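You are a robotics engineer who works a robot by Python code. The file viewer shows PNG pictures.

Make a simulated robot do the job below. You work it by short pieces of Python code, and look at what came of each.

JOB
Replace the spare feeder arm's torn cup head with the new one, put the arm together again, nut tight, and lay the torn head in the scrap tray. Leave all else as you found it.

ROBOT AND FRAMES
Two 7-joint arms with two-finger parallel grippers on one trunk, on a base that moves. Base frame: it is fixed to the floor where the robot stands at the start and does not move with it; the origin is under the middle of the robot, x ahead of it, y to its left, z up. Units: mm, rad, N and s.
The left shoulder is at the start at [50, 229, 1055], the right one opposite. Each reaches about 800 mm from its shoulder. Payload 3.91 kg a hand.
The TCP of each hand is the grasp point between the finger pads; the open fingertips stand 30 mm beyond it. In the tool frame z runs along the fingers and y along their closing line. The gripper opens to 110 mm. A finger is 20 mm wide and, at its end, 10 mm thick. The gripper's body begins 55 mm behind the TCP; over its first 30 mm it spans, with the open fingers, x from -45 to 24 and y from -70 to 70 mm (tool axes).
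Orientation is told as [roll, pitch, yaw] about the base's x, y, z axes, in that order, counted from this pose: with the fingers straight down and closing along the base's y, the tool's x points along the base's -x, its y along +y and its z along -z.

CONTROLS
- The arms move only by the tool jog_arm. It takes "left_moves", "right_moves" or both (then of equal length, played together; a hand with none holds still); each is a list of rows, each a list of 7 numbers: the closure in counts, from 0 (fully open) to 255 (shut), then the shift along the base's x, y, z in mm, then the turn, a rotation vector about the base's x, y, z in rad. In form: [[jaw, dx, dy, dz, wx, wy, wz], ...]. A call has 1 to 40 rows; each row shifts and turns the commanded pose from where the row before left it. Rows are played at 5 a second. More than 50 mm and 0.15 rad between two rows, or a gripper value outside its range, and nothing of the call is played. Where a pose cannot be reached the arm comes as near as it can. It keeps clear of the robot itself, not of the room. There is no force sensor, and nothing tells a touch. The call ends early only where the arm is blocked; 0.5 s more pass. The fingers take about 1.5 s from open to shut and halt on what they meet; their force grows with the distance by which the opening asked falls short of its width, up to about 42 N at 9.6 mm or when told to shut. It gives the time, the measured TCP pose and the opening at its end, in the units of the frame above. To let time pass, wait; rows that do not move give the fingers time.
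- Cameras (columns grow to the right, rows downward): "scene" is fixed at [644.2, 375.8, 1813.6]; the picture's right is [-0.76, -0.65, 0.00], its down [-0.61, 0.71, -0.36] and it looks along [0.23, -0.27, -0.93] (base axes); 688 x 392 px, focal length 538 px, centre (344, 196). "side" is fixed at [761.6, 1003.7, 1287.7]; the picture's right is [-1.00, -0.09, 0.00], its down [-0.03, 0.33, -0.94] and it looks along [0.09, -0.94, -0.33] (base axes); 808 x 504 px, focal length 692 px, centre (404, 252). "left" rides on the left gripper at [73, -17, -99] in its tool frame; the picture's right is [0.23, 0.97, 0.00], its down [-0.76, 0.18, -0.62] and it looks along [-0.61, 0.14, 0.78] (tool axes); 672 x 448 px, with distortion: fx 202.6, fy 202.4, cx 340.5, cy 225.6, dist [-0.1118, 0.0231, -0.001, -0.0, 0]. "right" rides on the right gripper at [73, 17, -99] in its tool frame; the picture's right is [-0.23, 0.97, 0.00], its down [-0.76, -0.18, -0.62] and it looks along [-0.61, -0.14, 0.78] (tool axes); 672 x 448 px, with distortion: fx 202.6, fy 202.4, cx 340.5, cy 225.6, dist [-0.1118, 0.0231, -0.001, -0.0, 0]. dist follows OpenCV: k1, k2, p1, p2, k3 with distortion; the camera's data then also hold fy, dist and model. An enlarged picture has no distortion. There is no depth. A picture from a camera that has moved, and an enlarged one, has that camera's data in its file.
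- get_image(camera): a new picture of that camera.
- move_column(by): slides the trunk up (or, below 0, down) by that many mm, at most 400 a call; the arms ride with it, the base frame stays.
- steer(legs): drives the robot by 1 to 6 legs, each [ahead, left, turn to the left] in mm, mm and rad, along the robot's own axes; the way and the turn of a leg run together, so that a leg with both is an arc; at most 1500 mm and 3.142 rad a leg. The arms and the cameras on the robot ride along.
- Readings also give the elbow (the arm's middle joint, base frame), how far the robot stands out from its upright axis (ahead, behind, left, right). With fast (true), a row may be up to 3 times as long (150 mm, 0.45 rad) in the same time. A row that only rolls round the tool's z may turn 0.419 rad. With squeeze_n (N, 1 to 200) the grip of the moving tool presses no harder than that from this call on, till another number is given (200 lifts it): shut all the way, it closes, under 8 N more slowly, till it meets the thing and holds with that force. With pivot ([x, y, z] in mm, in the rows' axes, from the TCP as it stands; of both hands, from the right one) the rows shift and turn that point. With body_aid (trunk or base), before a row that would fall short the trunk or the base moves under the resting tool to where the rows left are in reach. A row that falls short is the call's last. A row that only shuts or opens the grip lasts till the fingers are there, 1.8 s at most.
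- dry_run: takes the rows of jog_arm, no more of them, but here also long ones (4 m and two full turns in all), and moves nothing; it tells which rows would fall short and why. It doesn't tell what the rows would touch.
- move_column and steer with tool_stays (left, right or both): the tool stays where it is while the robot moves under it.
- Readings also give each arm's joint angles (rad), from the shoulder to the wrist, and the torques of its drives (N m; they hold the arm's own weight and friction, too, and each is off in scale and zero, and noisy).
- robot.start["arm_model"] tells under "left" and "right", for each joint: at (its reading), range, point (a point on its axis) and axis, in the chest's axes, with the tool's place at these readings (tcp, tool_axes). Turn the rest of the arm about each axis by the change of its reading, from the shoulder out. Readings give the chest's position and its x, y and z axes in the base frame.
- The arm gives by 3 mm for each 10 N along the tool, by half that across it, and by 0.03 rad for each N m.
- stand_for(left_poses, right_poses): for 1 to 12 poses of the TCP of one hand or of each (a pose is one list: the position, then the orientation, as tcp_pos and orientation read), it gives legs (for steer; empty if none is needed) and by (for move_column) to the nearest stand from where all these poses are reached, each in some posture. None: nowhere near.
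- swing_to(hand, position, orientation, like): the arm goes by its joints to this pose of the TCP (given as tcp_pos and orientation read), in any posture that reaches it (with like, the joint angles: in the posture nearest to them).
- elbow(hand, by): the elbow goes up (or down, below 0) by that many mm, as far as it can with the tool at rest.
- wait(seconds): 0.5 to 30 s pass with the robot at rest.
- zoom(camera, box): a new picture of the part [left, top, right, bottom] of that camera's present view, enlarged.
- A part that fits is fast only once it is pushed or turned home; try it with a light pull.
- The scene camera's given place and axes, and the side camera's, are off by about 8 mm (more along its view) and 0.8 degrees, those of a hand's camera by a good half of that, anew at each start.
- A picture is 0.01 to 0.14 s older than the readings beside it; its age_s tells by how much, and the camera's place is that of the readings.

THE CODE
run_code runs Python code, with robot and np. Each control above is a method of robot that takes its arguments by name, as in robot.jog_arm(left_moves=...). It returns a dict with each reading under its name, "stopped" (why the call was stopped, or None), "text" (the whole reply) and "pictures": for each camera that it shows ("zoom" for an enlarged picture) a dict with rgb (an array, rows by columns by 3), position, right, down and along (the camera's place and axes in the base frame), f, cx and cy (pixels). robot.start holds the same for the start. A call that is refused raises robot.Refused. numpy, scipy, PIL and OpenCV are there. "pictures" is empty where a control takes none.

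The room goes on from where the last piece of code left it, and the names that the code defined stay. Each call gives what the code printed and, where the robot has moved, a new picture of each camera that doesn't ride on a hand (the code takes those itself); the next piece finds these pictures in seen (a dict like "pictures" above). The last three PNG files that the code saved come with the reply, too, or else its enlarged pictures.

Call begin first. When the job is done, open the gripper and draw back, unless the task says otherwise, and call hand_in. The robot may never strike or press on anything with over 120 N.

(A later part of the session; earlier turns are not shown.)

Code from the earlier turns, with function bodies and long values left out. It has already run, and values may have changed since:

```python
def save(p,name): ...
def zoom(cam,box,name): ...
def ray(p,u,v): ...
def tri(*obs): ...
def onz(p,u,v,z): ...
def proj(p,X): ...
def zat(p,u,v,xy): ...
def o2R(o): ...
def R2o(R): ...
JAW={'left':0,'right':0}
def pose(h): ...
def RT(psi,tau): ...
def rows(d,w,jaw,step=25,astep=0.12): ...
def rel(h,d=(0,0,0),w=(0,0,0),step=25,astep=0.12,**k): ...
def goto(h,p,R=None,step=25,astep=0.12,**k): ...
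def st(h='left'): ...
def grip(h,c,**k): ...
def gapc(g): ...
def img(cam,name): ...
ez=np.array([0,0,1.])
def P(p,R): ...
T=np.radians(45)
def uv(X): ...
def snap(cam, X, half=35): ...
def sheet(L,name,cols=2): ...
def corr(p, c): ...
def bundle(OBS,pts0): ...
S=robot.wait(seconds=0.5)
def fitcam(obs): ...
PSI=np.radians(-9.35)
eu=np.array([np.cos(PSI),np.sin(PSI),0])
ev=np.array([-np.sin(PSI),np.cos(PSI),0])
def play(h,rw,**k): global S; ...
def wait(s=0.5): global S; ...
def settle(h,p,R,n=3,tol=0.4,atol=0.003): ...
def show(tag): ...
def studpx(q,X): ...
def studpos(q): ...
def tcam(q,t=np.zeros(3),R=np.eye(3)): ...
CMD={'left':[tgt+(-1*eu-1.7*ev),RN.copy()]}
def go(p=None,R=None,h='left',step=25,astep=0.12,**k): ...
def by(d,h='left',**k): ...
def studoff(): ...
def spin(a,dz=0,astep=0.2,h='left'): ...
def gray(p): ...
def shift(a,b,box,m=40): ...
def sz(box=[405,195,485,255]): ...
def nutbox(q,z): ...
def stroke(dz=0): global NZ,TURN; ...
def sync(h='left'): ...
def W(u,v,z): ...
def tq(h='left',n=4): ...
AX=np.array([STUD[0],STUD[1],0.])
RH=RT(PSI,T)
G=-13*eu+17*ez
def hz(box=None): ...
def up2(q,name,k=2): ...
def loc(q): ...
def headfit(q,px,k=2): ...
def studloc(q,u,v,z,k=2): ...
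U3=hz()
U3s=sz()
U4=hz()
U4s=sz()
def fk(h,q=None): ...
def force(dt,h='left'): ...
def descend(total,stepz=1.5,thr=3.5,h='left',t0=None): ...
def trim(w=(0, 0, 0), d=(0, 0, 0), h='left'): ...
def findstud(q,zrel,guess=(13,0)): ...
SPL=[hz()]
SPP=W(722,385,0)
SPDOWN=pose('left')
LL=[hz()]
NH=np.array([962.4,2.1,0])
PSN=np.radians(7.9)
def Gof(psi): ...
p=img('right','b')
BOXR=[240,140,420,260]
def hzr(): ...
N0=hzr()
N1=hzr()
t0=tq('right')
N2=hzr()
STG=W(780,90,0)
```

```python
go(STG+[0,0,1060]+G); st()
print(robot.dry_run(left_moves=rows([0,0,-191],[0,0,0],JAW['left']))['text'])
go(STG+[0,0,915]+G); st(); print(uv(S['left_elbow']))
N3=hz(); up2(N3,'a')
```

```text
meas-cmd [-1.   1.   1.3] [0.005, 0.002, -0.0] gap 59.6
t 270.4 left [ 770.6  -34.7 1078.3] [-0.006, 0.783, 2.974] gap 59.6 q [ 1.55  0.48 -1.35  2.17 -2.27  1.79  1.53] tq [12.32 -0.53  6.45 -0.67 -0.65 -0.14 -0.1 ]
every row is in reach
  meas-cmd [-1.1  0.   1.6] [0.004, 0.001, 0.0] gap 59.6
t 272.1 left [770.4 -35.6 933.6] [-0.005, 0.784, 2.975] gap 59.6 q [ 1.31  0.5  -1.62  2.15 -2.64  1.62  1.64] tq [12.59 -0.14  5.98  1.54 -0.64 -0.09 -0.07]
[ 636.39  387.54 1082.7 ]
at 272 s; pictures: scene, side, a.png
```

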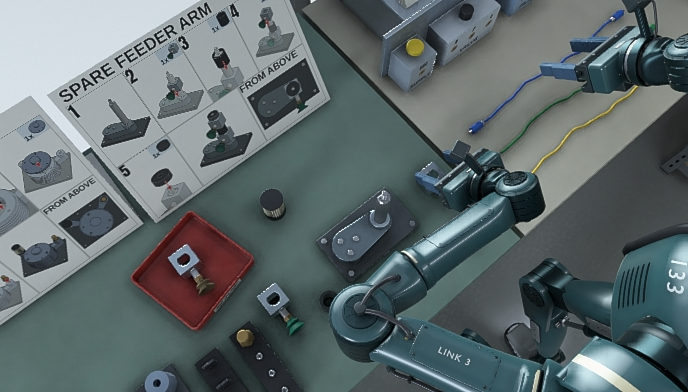

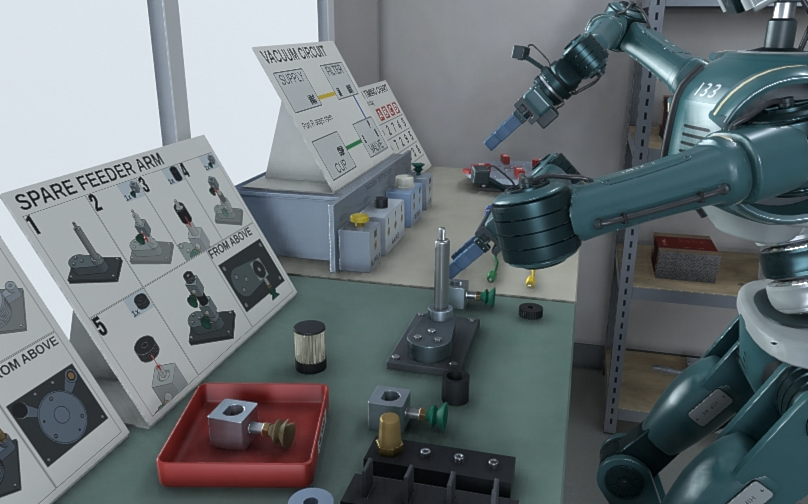

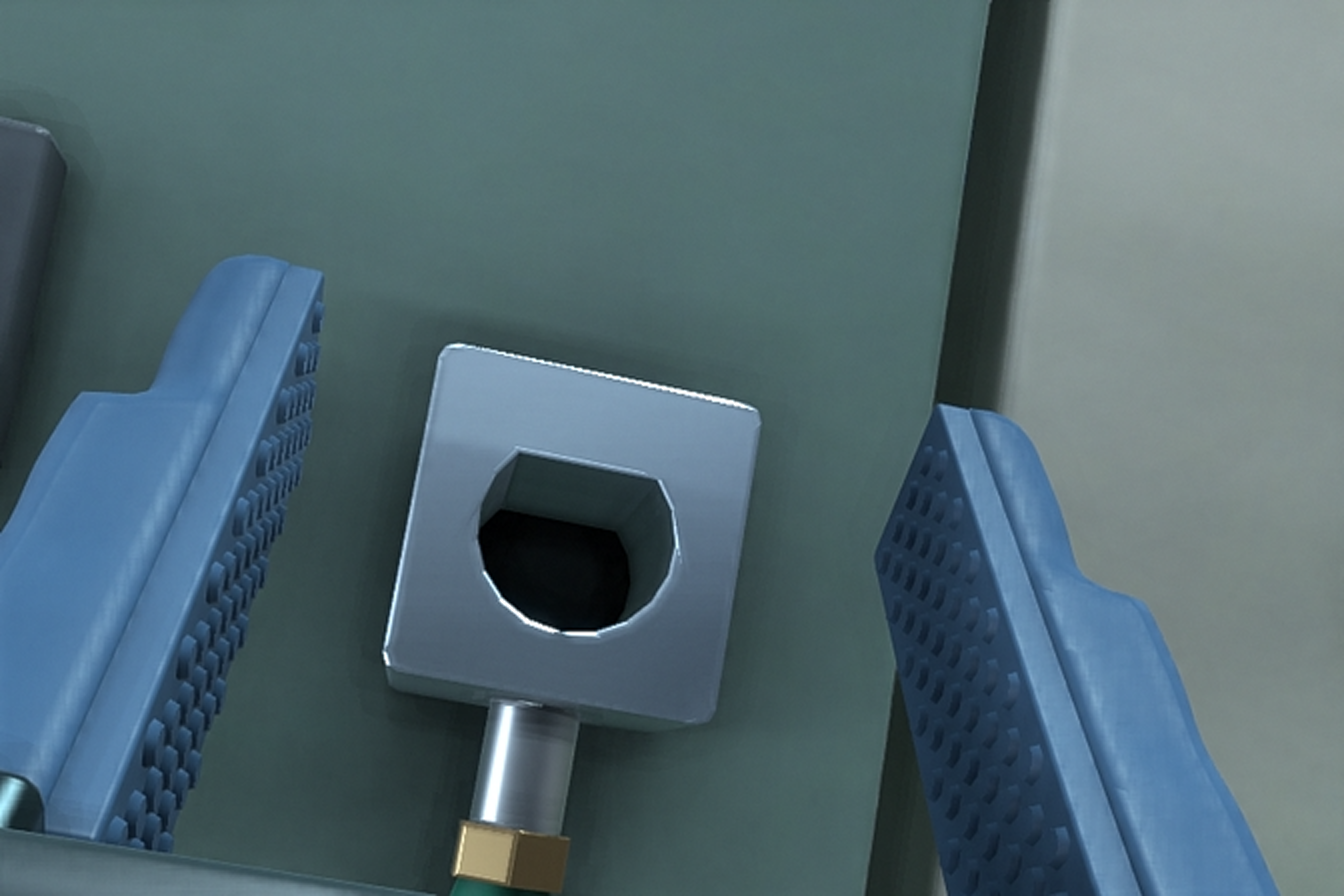

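```python
x=headfit(N3,[(441,341),(763,409),(715,727),(381,667)])
trim(w=[-0.003,-0.001,0.002])
by((x[0]-12.1)*eu+(x[1]-0.2)*ev+(x[2]+0.9)*ez,step=10); st()
N4=hz(); up2(N4,'a')
```

```text
head top centre [ 13.76   0.27 -46.99] yaw -0.0002 res [ 0.6 -0.1  0.1 -0.6 -0.8 -0.1  0.1  0.8]
  trim meas-cmd [-1.1  0.   1.6] [0.004, 0.001, 0.0]
  meas-cmd [-0.7 -0.1  2.4] [0.004, 0.001, 0.0] gap 59.6
t 273.8 left [772.4 -36.  888.3] [-0.005, 0.784, 2.975] gap 59.6 q [ 1.23  0.49 -1.69  2.08 -2.76  1.54  1.67] tq [12.11 -0.24  5.73  2.47 -0.78  0.14 -0.01]
at 274 s; pictures: scene, side, a.png
```

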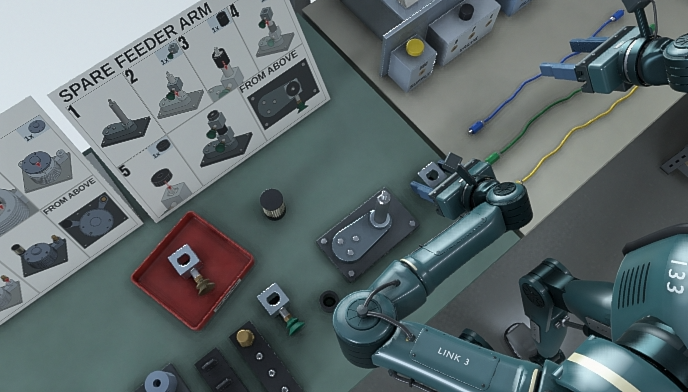

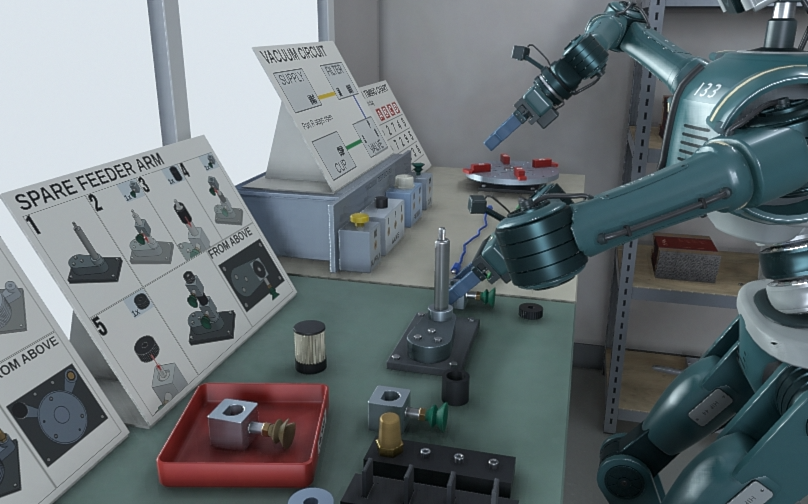

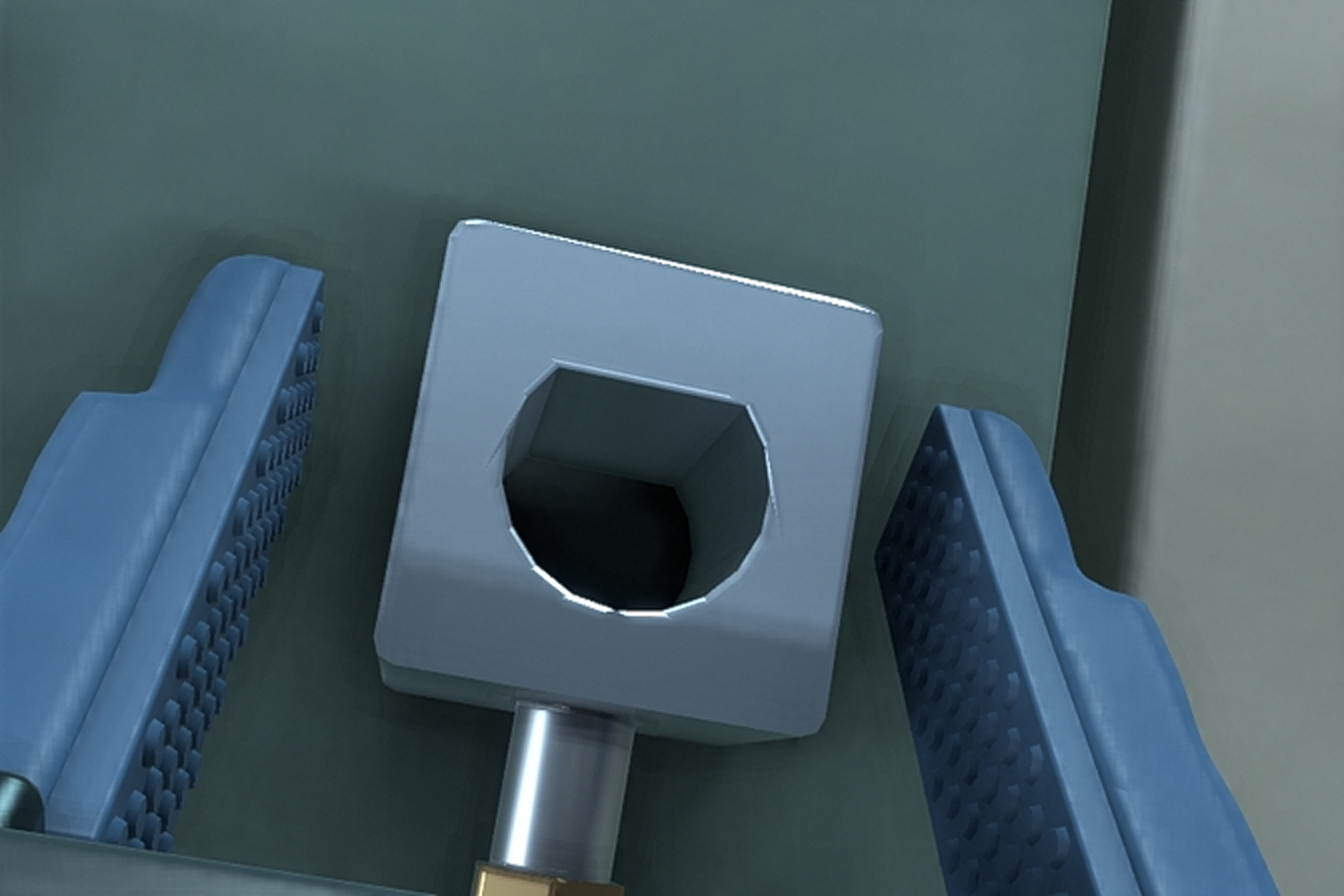

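```python
x=headfit(N4,[(454,216),(886,312),(824,739),(372,656)])
by(-1.0*eu); grip('left',255); st()
go(CMD['left'][0]*[1,1,0]+[0,0,930],step=10); go(CMD['left'][0]*[1,1,0]+[0,0,1075]); go(AX+[0,0,1058]+G); go(AX+[0,0,1043]+G,step=5); st()
N5=hz(); N5s=sz(); sheet([N5,U4,N5s,U4s],'a'); print(shift(U4,N5,[215,95,450,170]))
```

```text
head top centre [10.88 -0.19 -0.93] yaw -0.002 res [ 1.  -0.5 -0.1 -0.6 -0.9 -0.2  0.1  1.2]
  meas-cmd [ 0.2 -0.   2.4] [0.004, 0.001, 0.0] gap 59.6
t 275.0 left [771.2 -36.4 888.7] [0.005, 0.777, 2.979] gap 39.8 q [ 1.23  0.5  -1.69  2.08 -2.75  1.54  1.67] tq [12.17 -1.09  6.06  1.76 -0.59  0.19 -0.04]
  meas-cmd [-1.2  1.8  3.2] [-0.001, 0.009, -0.002] gap 39.8
  meas-cmd [-1.9  0.7  2.2] [-0.001, 0.01, -0.002] gap 39.8
  meas-cmd [-0.7  3.   3. ] [-0.001, 0.01, -0.002] gap 39.8
  meas-cmd [-3.3  1.6  2.9] [-0.001, 0.006, -0.002] gap 39.8
t 280.8 left [ 785.4  101.2 1062.9] [0.002, 0.78, 2.978] gap 39.8 q [ 1.49  1.02 -1.32  2.38 -2.22  1.53  1.31] tq [10.83 -0.22  6.34 -0.88 -0.81 -0.2  -0.06]
(2, 0, 0.89)
at 281 s; pictures: scene, side, a.png
```

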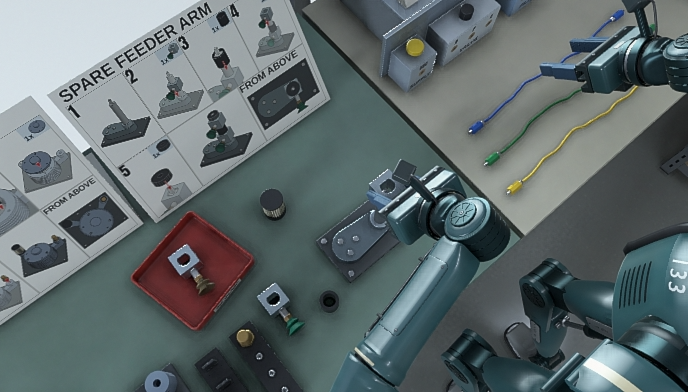

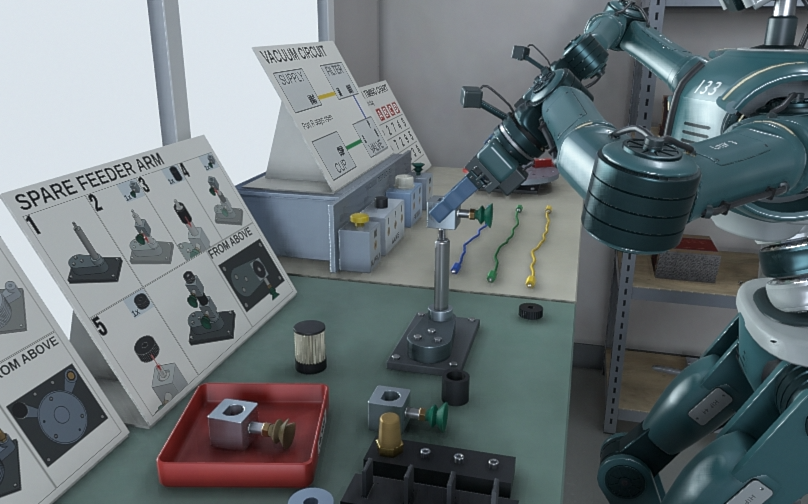

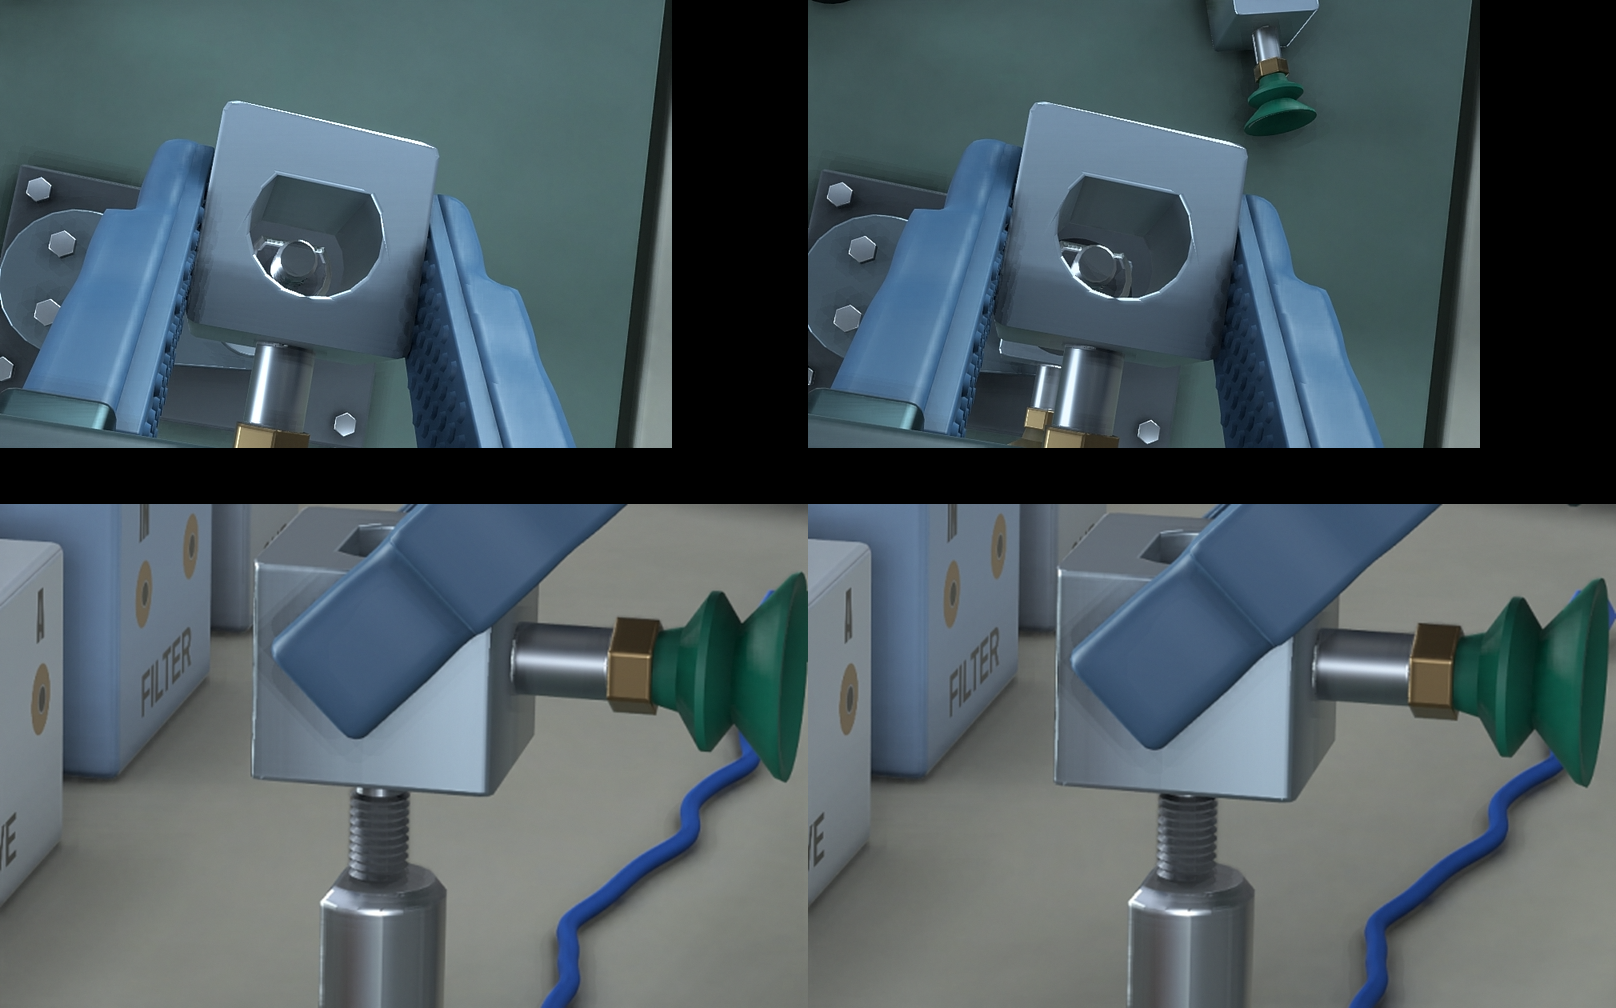

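```python
print('now',studloc(N5,299,260,1020.4-1062,k=1),'ref',studloc(U4,290,264,1020.4-1060.9,k=1),studloc(U3,300,252,1020.4-1045.9,k=1),studloc(LL[5],297,252,1020.4-1047,k=1))
trim(w=[0,-0.003,0],d=1.6*eu-1.7*ev)
by([0,0,-15.5],step=4); st()
N6=hz(); N6s=sz(); sheet([N6,U3,N6s,U3s],'a')
```

```text
now [ 14.76  -1.35 -41.6 ] ref [ 13.21   0.67 -40.5 ] [ 13.16   0.36 -25.5 ] [ 13.28   0.88 -26.6 ]
  trim meas-cmd [0.5 0.6 2.6] [-0.003, 0.001, -0.001]
  meas-cmd [-0.1 -0.6  1.9] [-0.003, -0.002, -0.0] gap 39.8
t 282.8 left [ 788.2   98.5 1046.4] [0.004, 0.788, 2.981] gap 39.8 q [ 1.45  1.01 -1.34  2.38 -2.29  1.51  1.33] tq [10.64  0.53  6.6   0.55 -0.79 -0.26 -0.07]
at 283 s; pictures: scene, side, a.png
```

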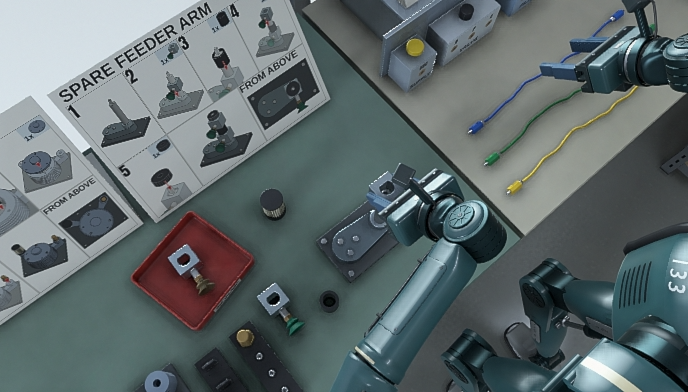

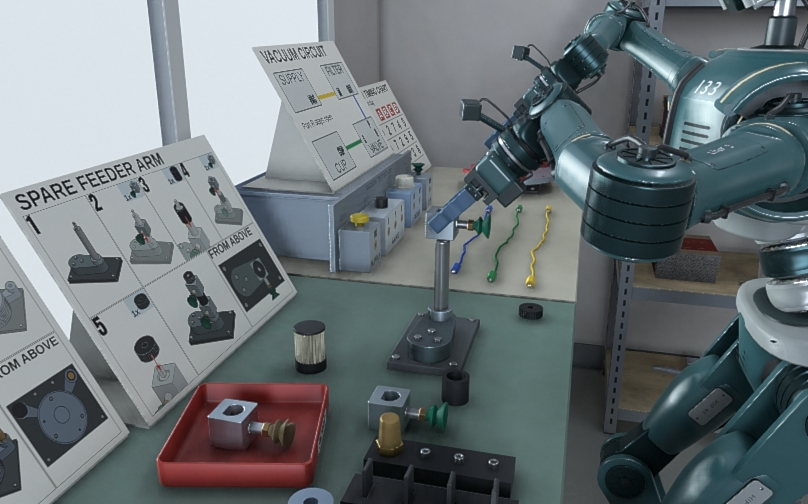

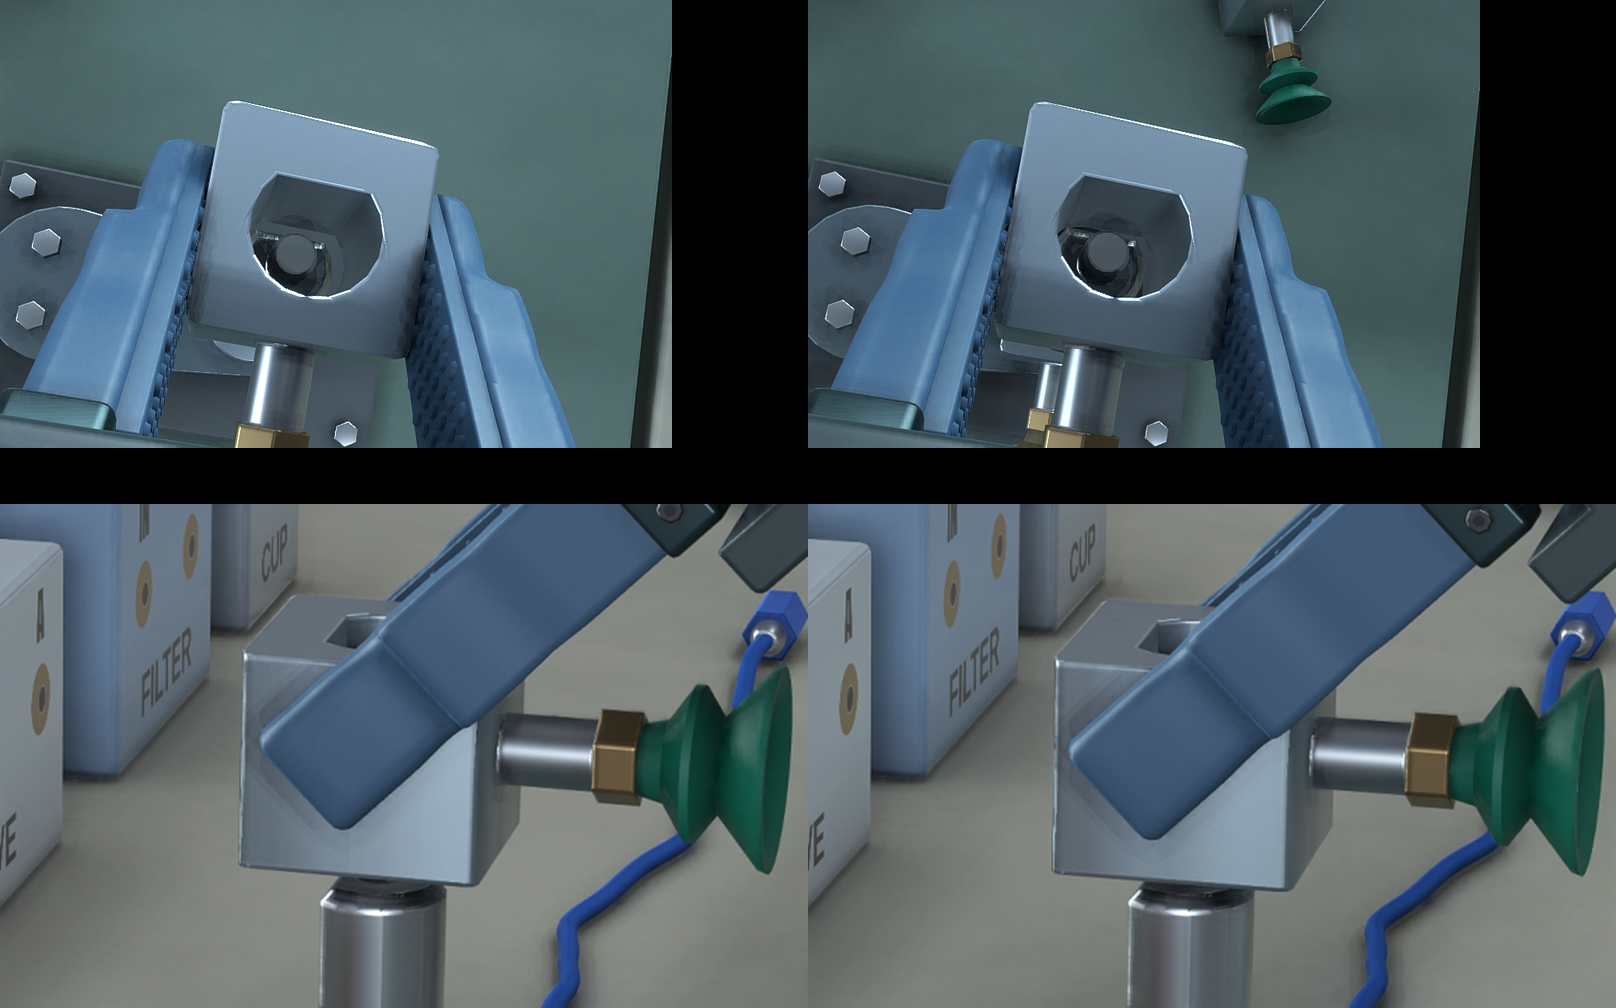

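```python
trim(d=0.7*ev-0.2*eu); T0=tq(n=4)
hit=descend(14,stepz=2,thr=6,t0=T0); print(hit)
sheet([hz(),sz()],'a')
```

```text
trim meas-cmd [-0.2 -0.6  1.9] [-0.001, 0.002, -0.002]
   z 1044.7 F [-0.4  0.1  0.3]
   z 1042.5 F [-0.8 -0.1  0.4]
   z 1041.0 F [-0.3  0.1 -0.1]
   z 1038.6 F [-0.5 -0.1  0.3]
   z 1036.3 F [-0.3 -0.8  0.4]
   z 1033.7 F [-0.1 -0.4  0.2]
   z 1031.7 F [-0.4 -0.2  0.2]
False
at 293 s; pictures: scene, side, a.png
```

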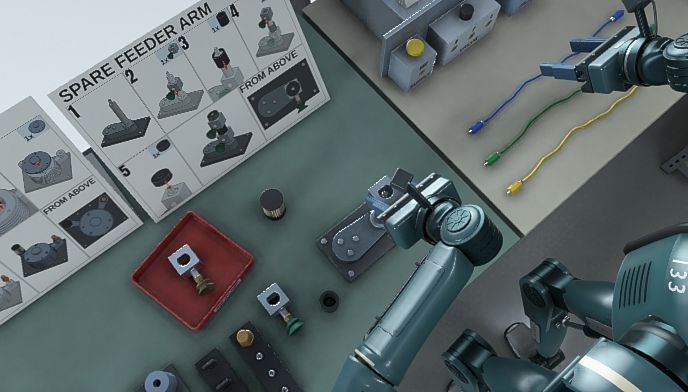

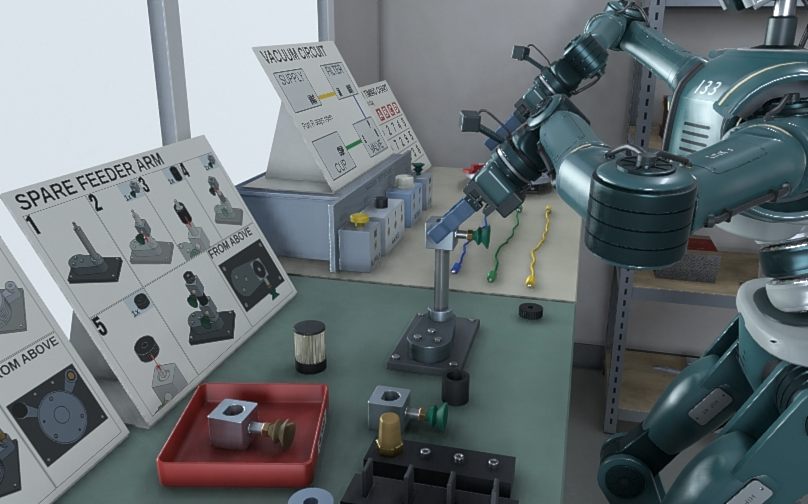

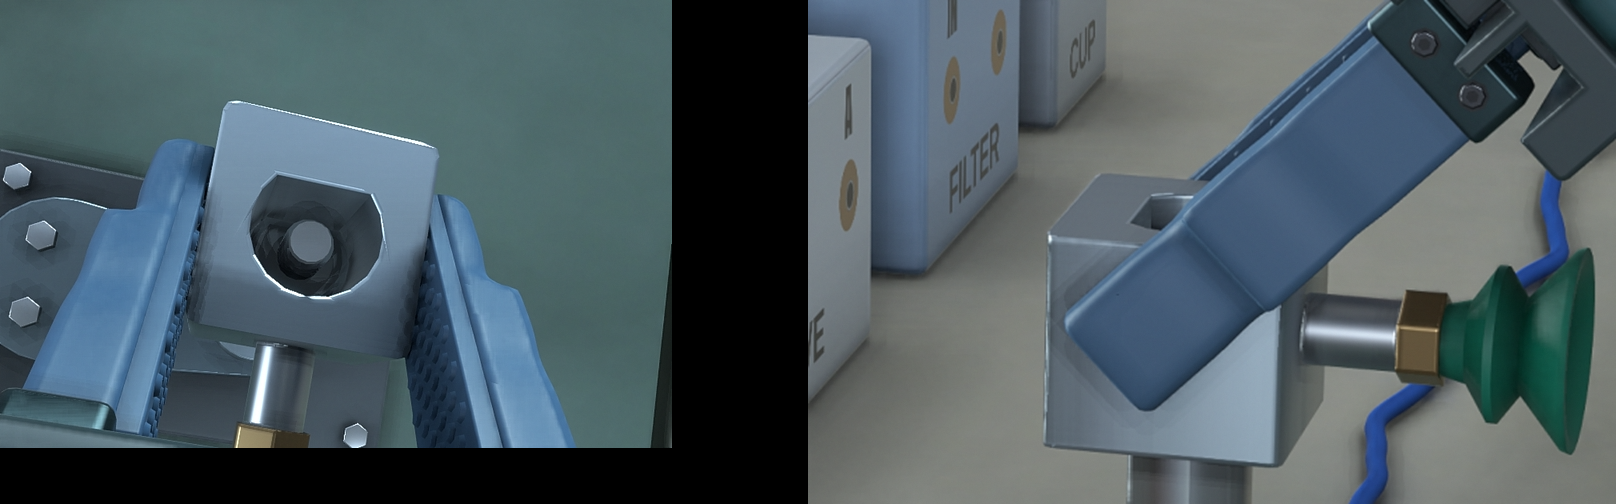

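```python
def slide(zend,h='left',s=8,thr=7):
    t0=tq(h,2)
    while pose(h)[0][2]>zend+1:
        d=min(s,pose(h)[0][2]-zend); rel(h,[0,0,-d],step=4); CMD[h][0]=CMD[h][0]-[0,0,d]
        t=tq(h,2); F=force(t-t0,h); print('   z',pose(h)[0][2],'dF',np.round(F,1))
        if F[2]>thr: return True
        t0=0.5*t0+0.5*t
    return False
if not slide(943): print(descend(10,thr=6))
st(); sheet([hz(),LL[0]],'a'); zoom('side',[390,250,510,340],'b')
```

```text
z 1026.1 dF [ 0.6 -0.2 -0.9]
   z 1017.7 dF [ 0.7 -1.5  0.2]
   z 1010.1 dF [ 1.3 -1.5  0.4]
   z 1001.5 dF [-0.3  1.3 -0.8]
   z 993.1 dF [ 0.4 -0.1 -0.4]
   z 986.0 dF [-0.4  0.8  0.1]
   z 977.4 dF [-0.3  0.4  0.7]
   z 969.1 dF [ 1.2  0.2 -1.3]
   z 960.4 dF [-0.2  0.1  0.2]
   z 952.7 dF [-0.4  0.2  0.8]
   z 945.1 dF [ 1.6 -2.1  0. ]
   z 941.9 dF [ 0.7  0.2 -0.9]
   z 942.2 F [0.1 0.3 0.9]
   z 938.6 F [-0.1 -0.1 -0.1]
   z 939.1 F [ 1.3 -0.4  0.6]
   z 939.0 F [-0.5  2.2  7.1]
True
t 312.8 left [788.7  99.3 939. ] [0.001, 0.789, 2.978] gap 39.8 q [ 1.23  1.01 -1.53  2.34 -2.65  1.36  1.43] tq [ 7.6  -0.1   3.82  2.27  0.11 -0.36 -0.03]
at 313 s; pictures: scene, side, a.png, b.png
```

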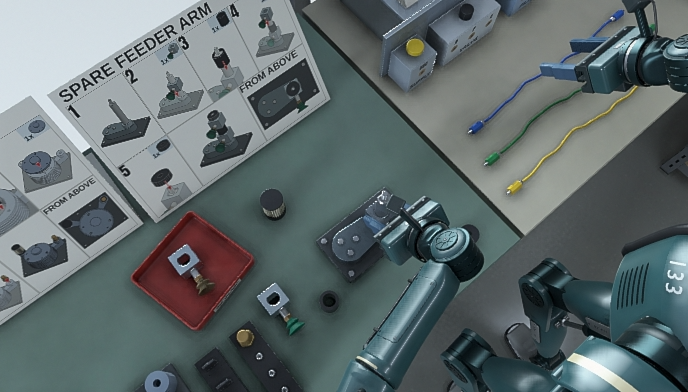

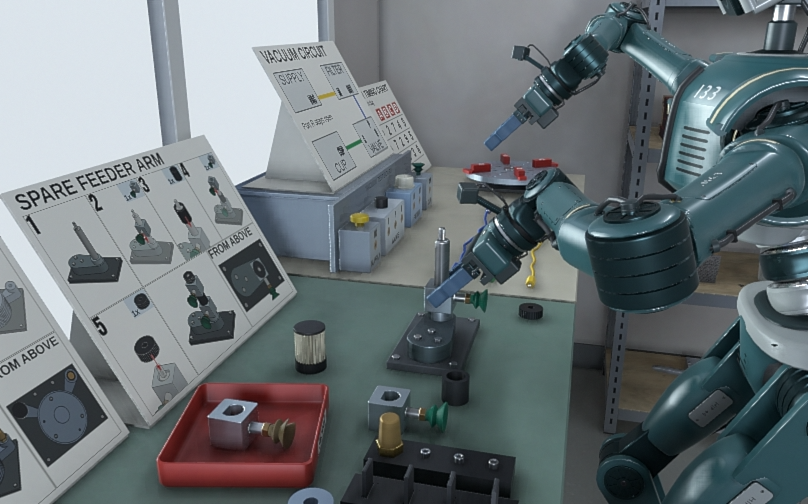

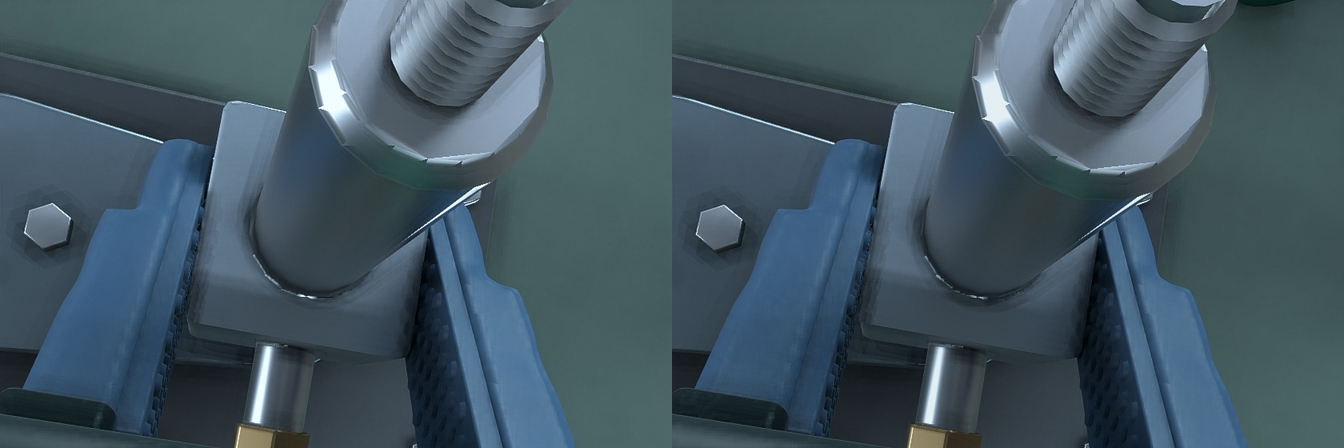

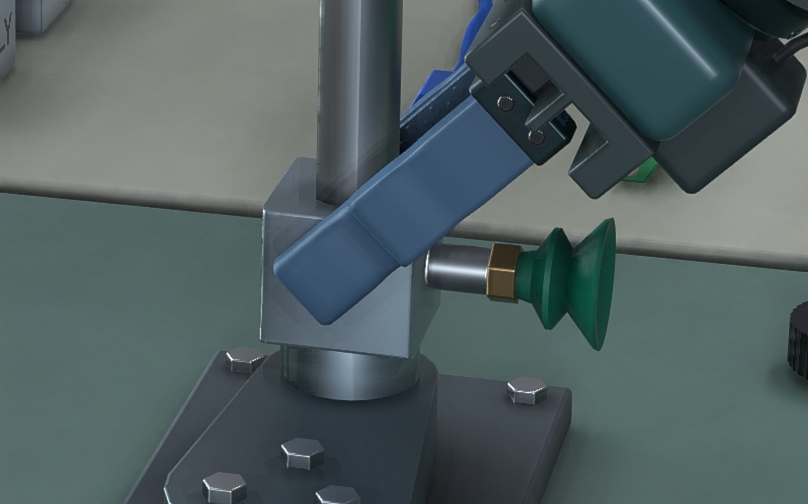

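```python
by([0,0,1.5]); grip('left',gapc(60)); by([0,0,30],step=8); go(AX+[0,0,1050]+G); JAW['left']=gapc(54)
sync(); go(SPP+[0,0,1050]+G,RH); go(SPP+[0,0,910]+G); go(SPDOWN[0]+[0,0,0.5],RH,step=8); st()
SP6=hz(); sheet([SP6,SPL[5]],'a')
```

```text
meas-cmd [0.3 0.3 3.1] [-0.001, -0.0, -0.001] gap 39.8
  meas-cmd [-0.7 -0.2  2.7] [-0.001, 0.001, -0.002] gap 59.8
  meas-cmd [-1.1 -0.3  2.1] [-0.001, 0.001, -0.002] gap 59.8
  meas-cmd [0.3 1.2 0. ] [-0.003, 0.001, -0.003] gap 54.1
  meas-cmd [-0.1  2.1  1.5] [-0.003, 0.001, -0.003] gap 54.1
  meas-cmd [0.6 1.6 0. ] [-0.003, 0.001, -0.003] gap 54.1
t 321.6 left [763.7 267.9 885.9] [0.004, 0.785, 2.978] gap 54.1 q [ 1.1   1.6  -1.67  2.31 -2.82  0.74  1.32] tq [ 5.16  3.03  5.58  2.23 -0.5  -0.18 -0.1 ]
at 322 s; pictures: scene, side, a.png
```

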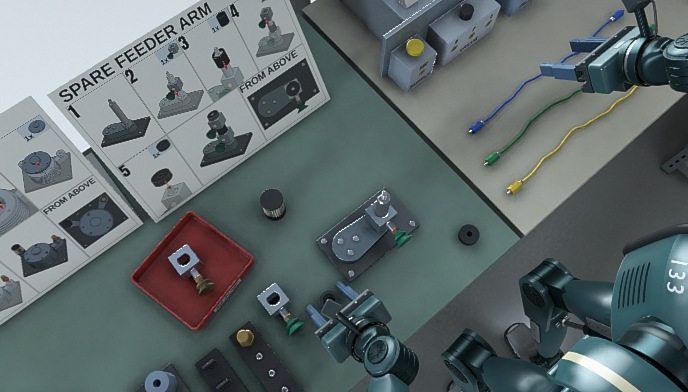

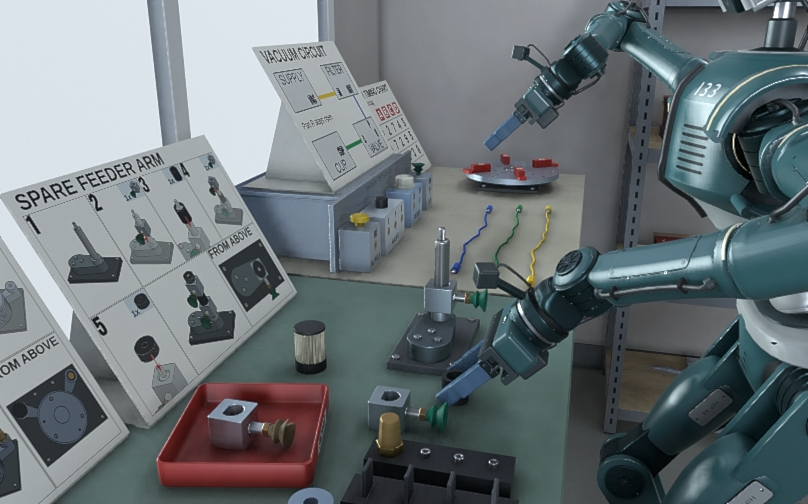

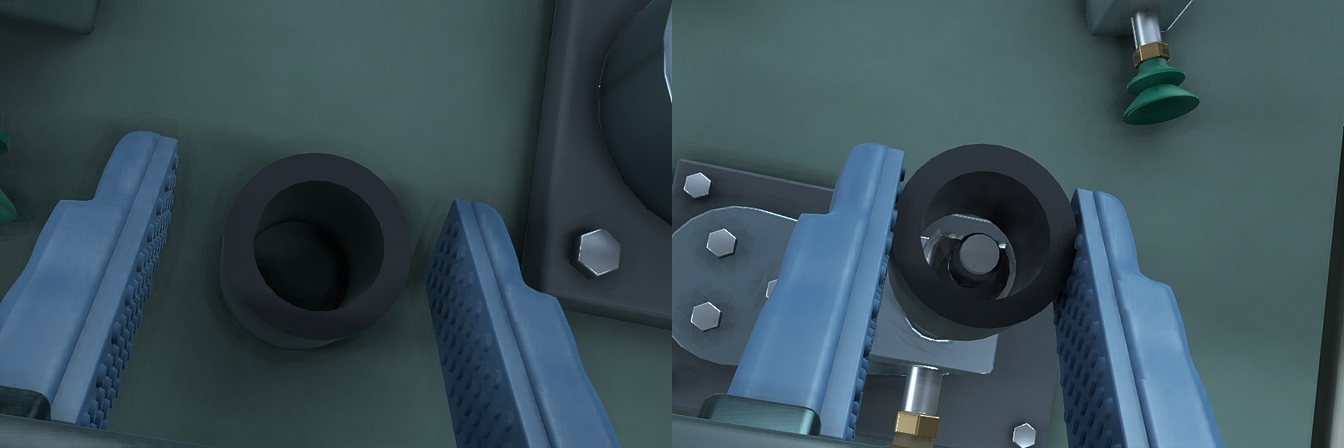

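```python
a=studloc(SP6,318,245,-3.3,k=1); b=studloc(SP6,314,235,-4,k=1); print(a,b)
d=a-b; by(d[0]*eu+d[1]*ev+d[2]*ez); grip('left',255); st(); SP7=hz()
by([0,0,40],step=10); go(SPP+[0,0,1055]+G); go(AX+[0,0,1055]+G-1.2*ev); go(AX+[0,0,1042]+G-1.2*ev,step=5); st()
SP8=hz(); sheet([SP8,SPL[5],sz()],'a')
```

```text
[10.22 -0.41 -3.3 ] [12.06  0.52 -4.  ]
  meas-cmd [2.  2.1 0.7] [-0.001, 0.001, -0.002] gap 54.1
t 322.9 left [763.  267.5 887.2] [0.002, 0.785, 2.978] gap 32.4 q [ 1.1   1.6  -1.67  2.32 -2.82  0.74  1.32] tq [ 5.01  3.96  5.34  1.3  -0.48 -0.2   0.02]
  meas-cmd [ 1.4  1.7 -0.6] [-0.001, 0.001, -0.002] gap 32.4
  meas-cmd [ 0.4 -0.5  0.7] [-0.003, 0.001, -0.003] gap 32.4
  meas-cmd [0.  3.1 1.2] [-0.0, -0.001, 0.003] gap 32.4
  meas-cmd [0.2 1.1 0.4] [-0.001, 0.002, -0.001] gap 32.4
t 328.5 left [ 788.6   98.9 1059.4] [0.002, 0.784, 2.979] gap 32.4 q [ 1.48  1.01 -1.31  2.37 -2.24  1.54  1.31] tq [10.13  0.35  6.39 -0.57 -0.72 -0.24 -0.03]
at 329 s; pictures: scene, side, a.png
```

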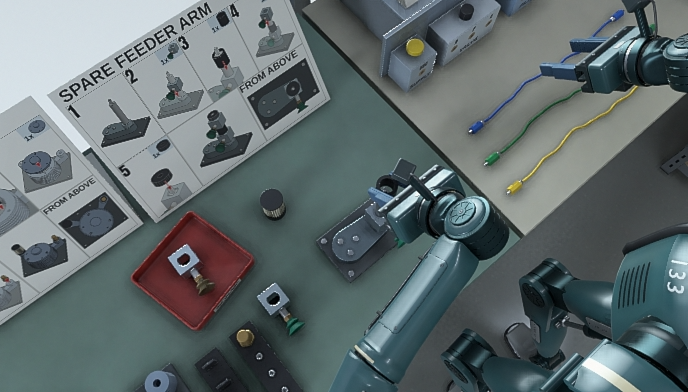

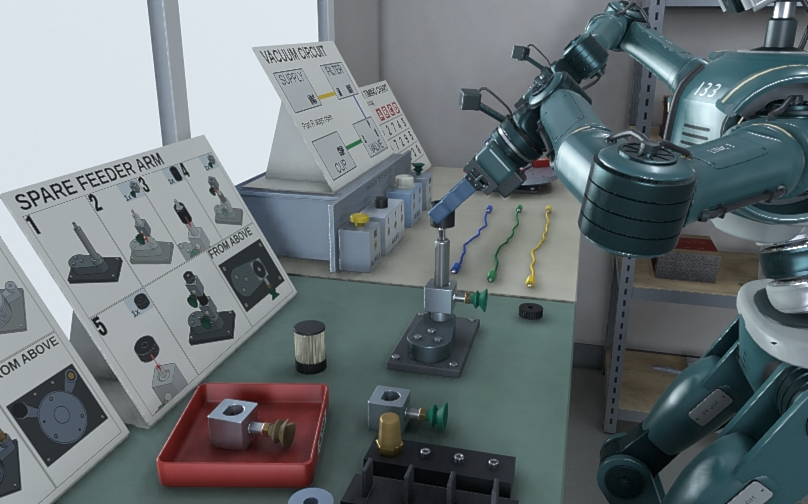

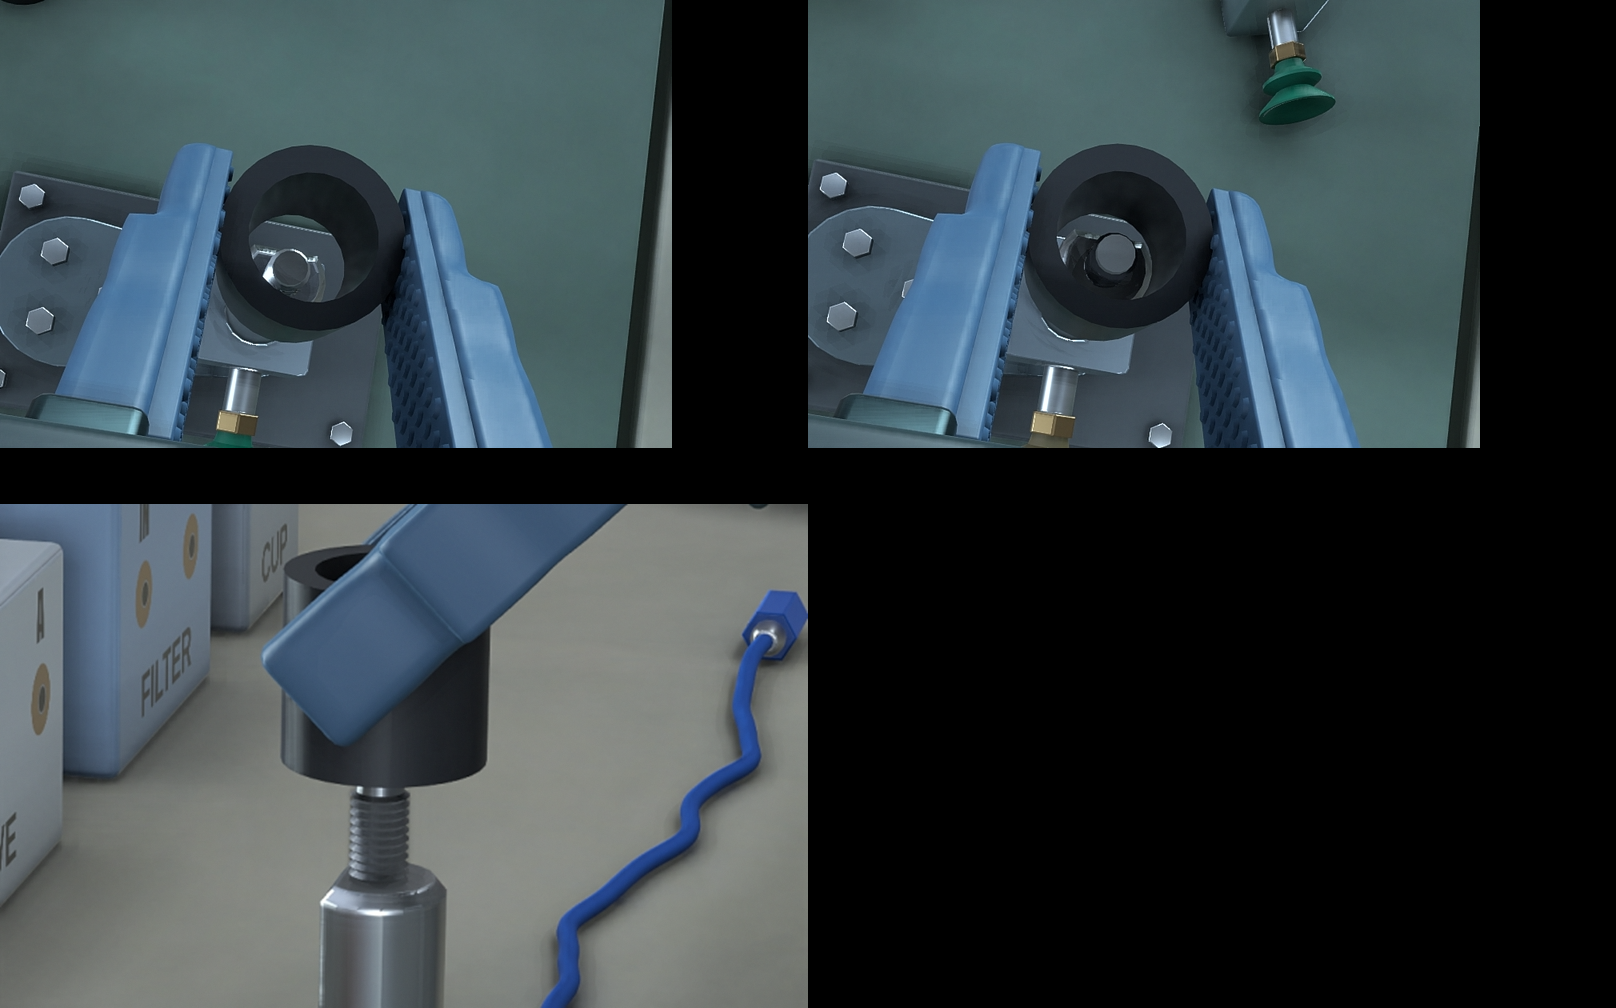

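```python
a=studloc(SP8,291,267,-39,k=1); b=studloc(SP8,313,237,-4,k=1); print(a,b)
by([0,0,-14],step=4); L=[hz()]
hit=descend(12,stepz=2,thr=6); L.append(hz())
if not hit and not slide(977): print(descend(10,thr=5))
st(); L.append(hz()); L.append(SPL[0]); sheet(L,'a'); zoom('side',[390,230,510,320],'b')
```

```text
[ 12.27   0.46 -39.  ] [11.66  0.64 -4.  ]
  meas-cmd [ 0.4  0.7 -1.7] [-0.001, 0.002, -0.001] gap 32.4
   z 1043.3 F [-1.8 -0.2  1.2]
   z 1041.6 F [-0.5 -0.2 -0. ]
   z 1038.6 F [-0.5 -0.1  0.3]
   z 1037.7 F [-0.4 -0.  -0.1]
   z 1035.8 F [-0.3 -0.2  0. ]
   z 1033.9 F [-0.5 -0.2  0.2]
   z 1025.6 dF [-0.4 -0.1  0.1]
   z 1016.6 dF [ 1.2 -0.2 -0.9]
   z 1008.3 dF [-0.7  0.2  0.6]
   z 1001.7 dF [-1.  0.  1.]
   z 991.9 dF [0.1 0.9 0. ]
   z 984.7 dF [2.2 1.5 0.5]
   z 976.8 dF [ 0.  -1.1 -1.4]
   z 975.9 F [-0.4  0.2  0.5]
   z 974.6 F [-0.9  0.4  1.1]
   z 973.6 F [-1.2  0.2  1. ]
   z 972.2 F [-1.2  0.1  3.6]
   z 972.2 F [-1.6  0.5  5.7]
True
t 352.5 left [788.7  99.2 972.2] [0.001, 0.789, 2.982] gap 32.4 q [ 1.31  1.02 -1.48  2.37 -2.53  1.41  1.4 ] tq [ 8.67  0.54  4.24  0.69 -0.16 -0.13 -0.05]
at 353 s; pictures: scene, side, a.png, b.png
```

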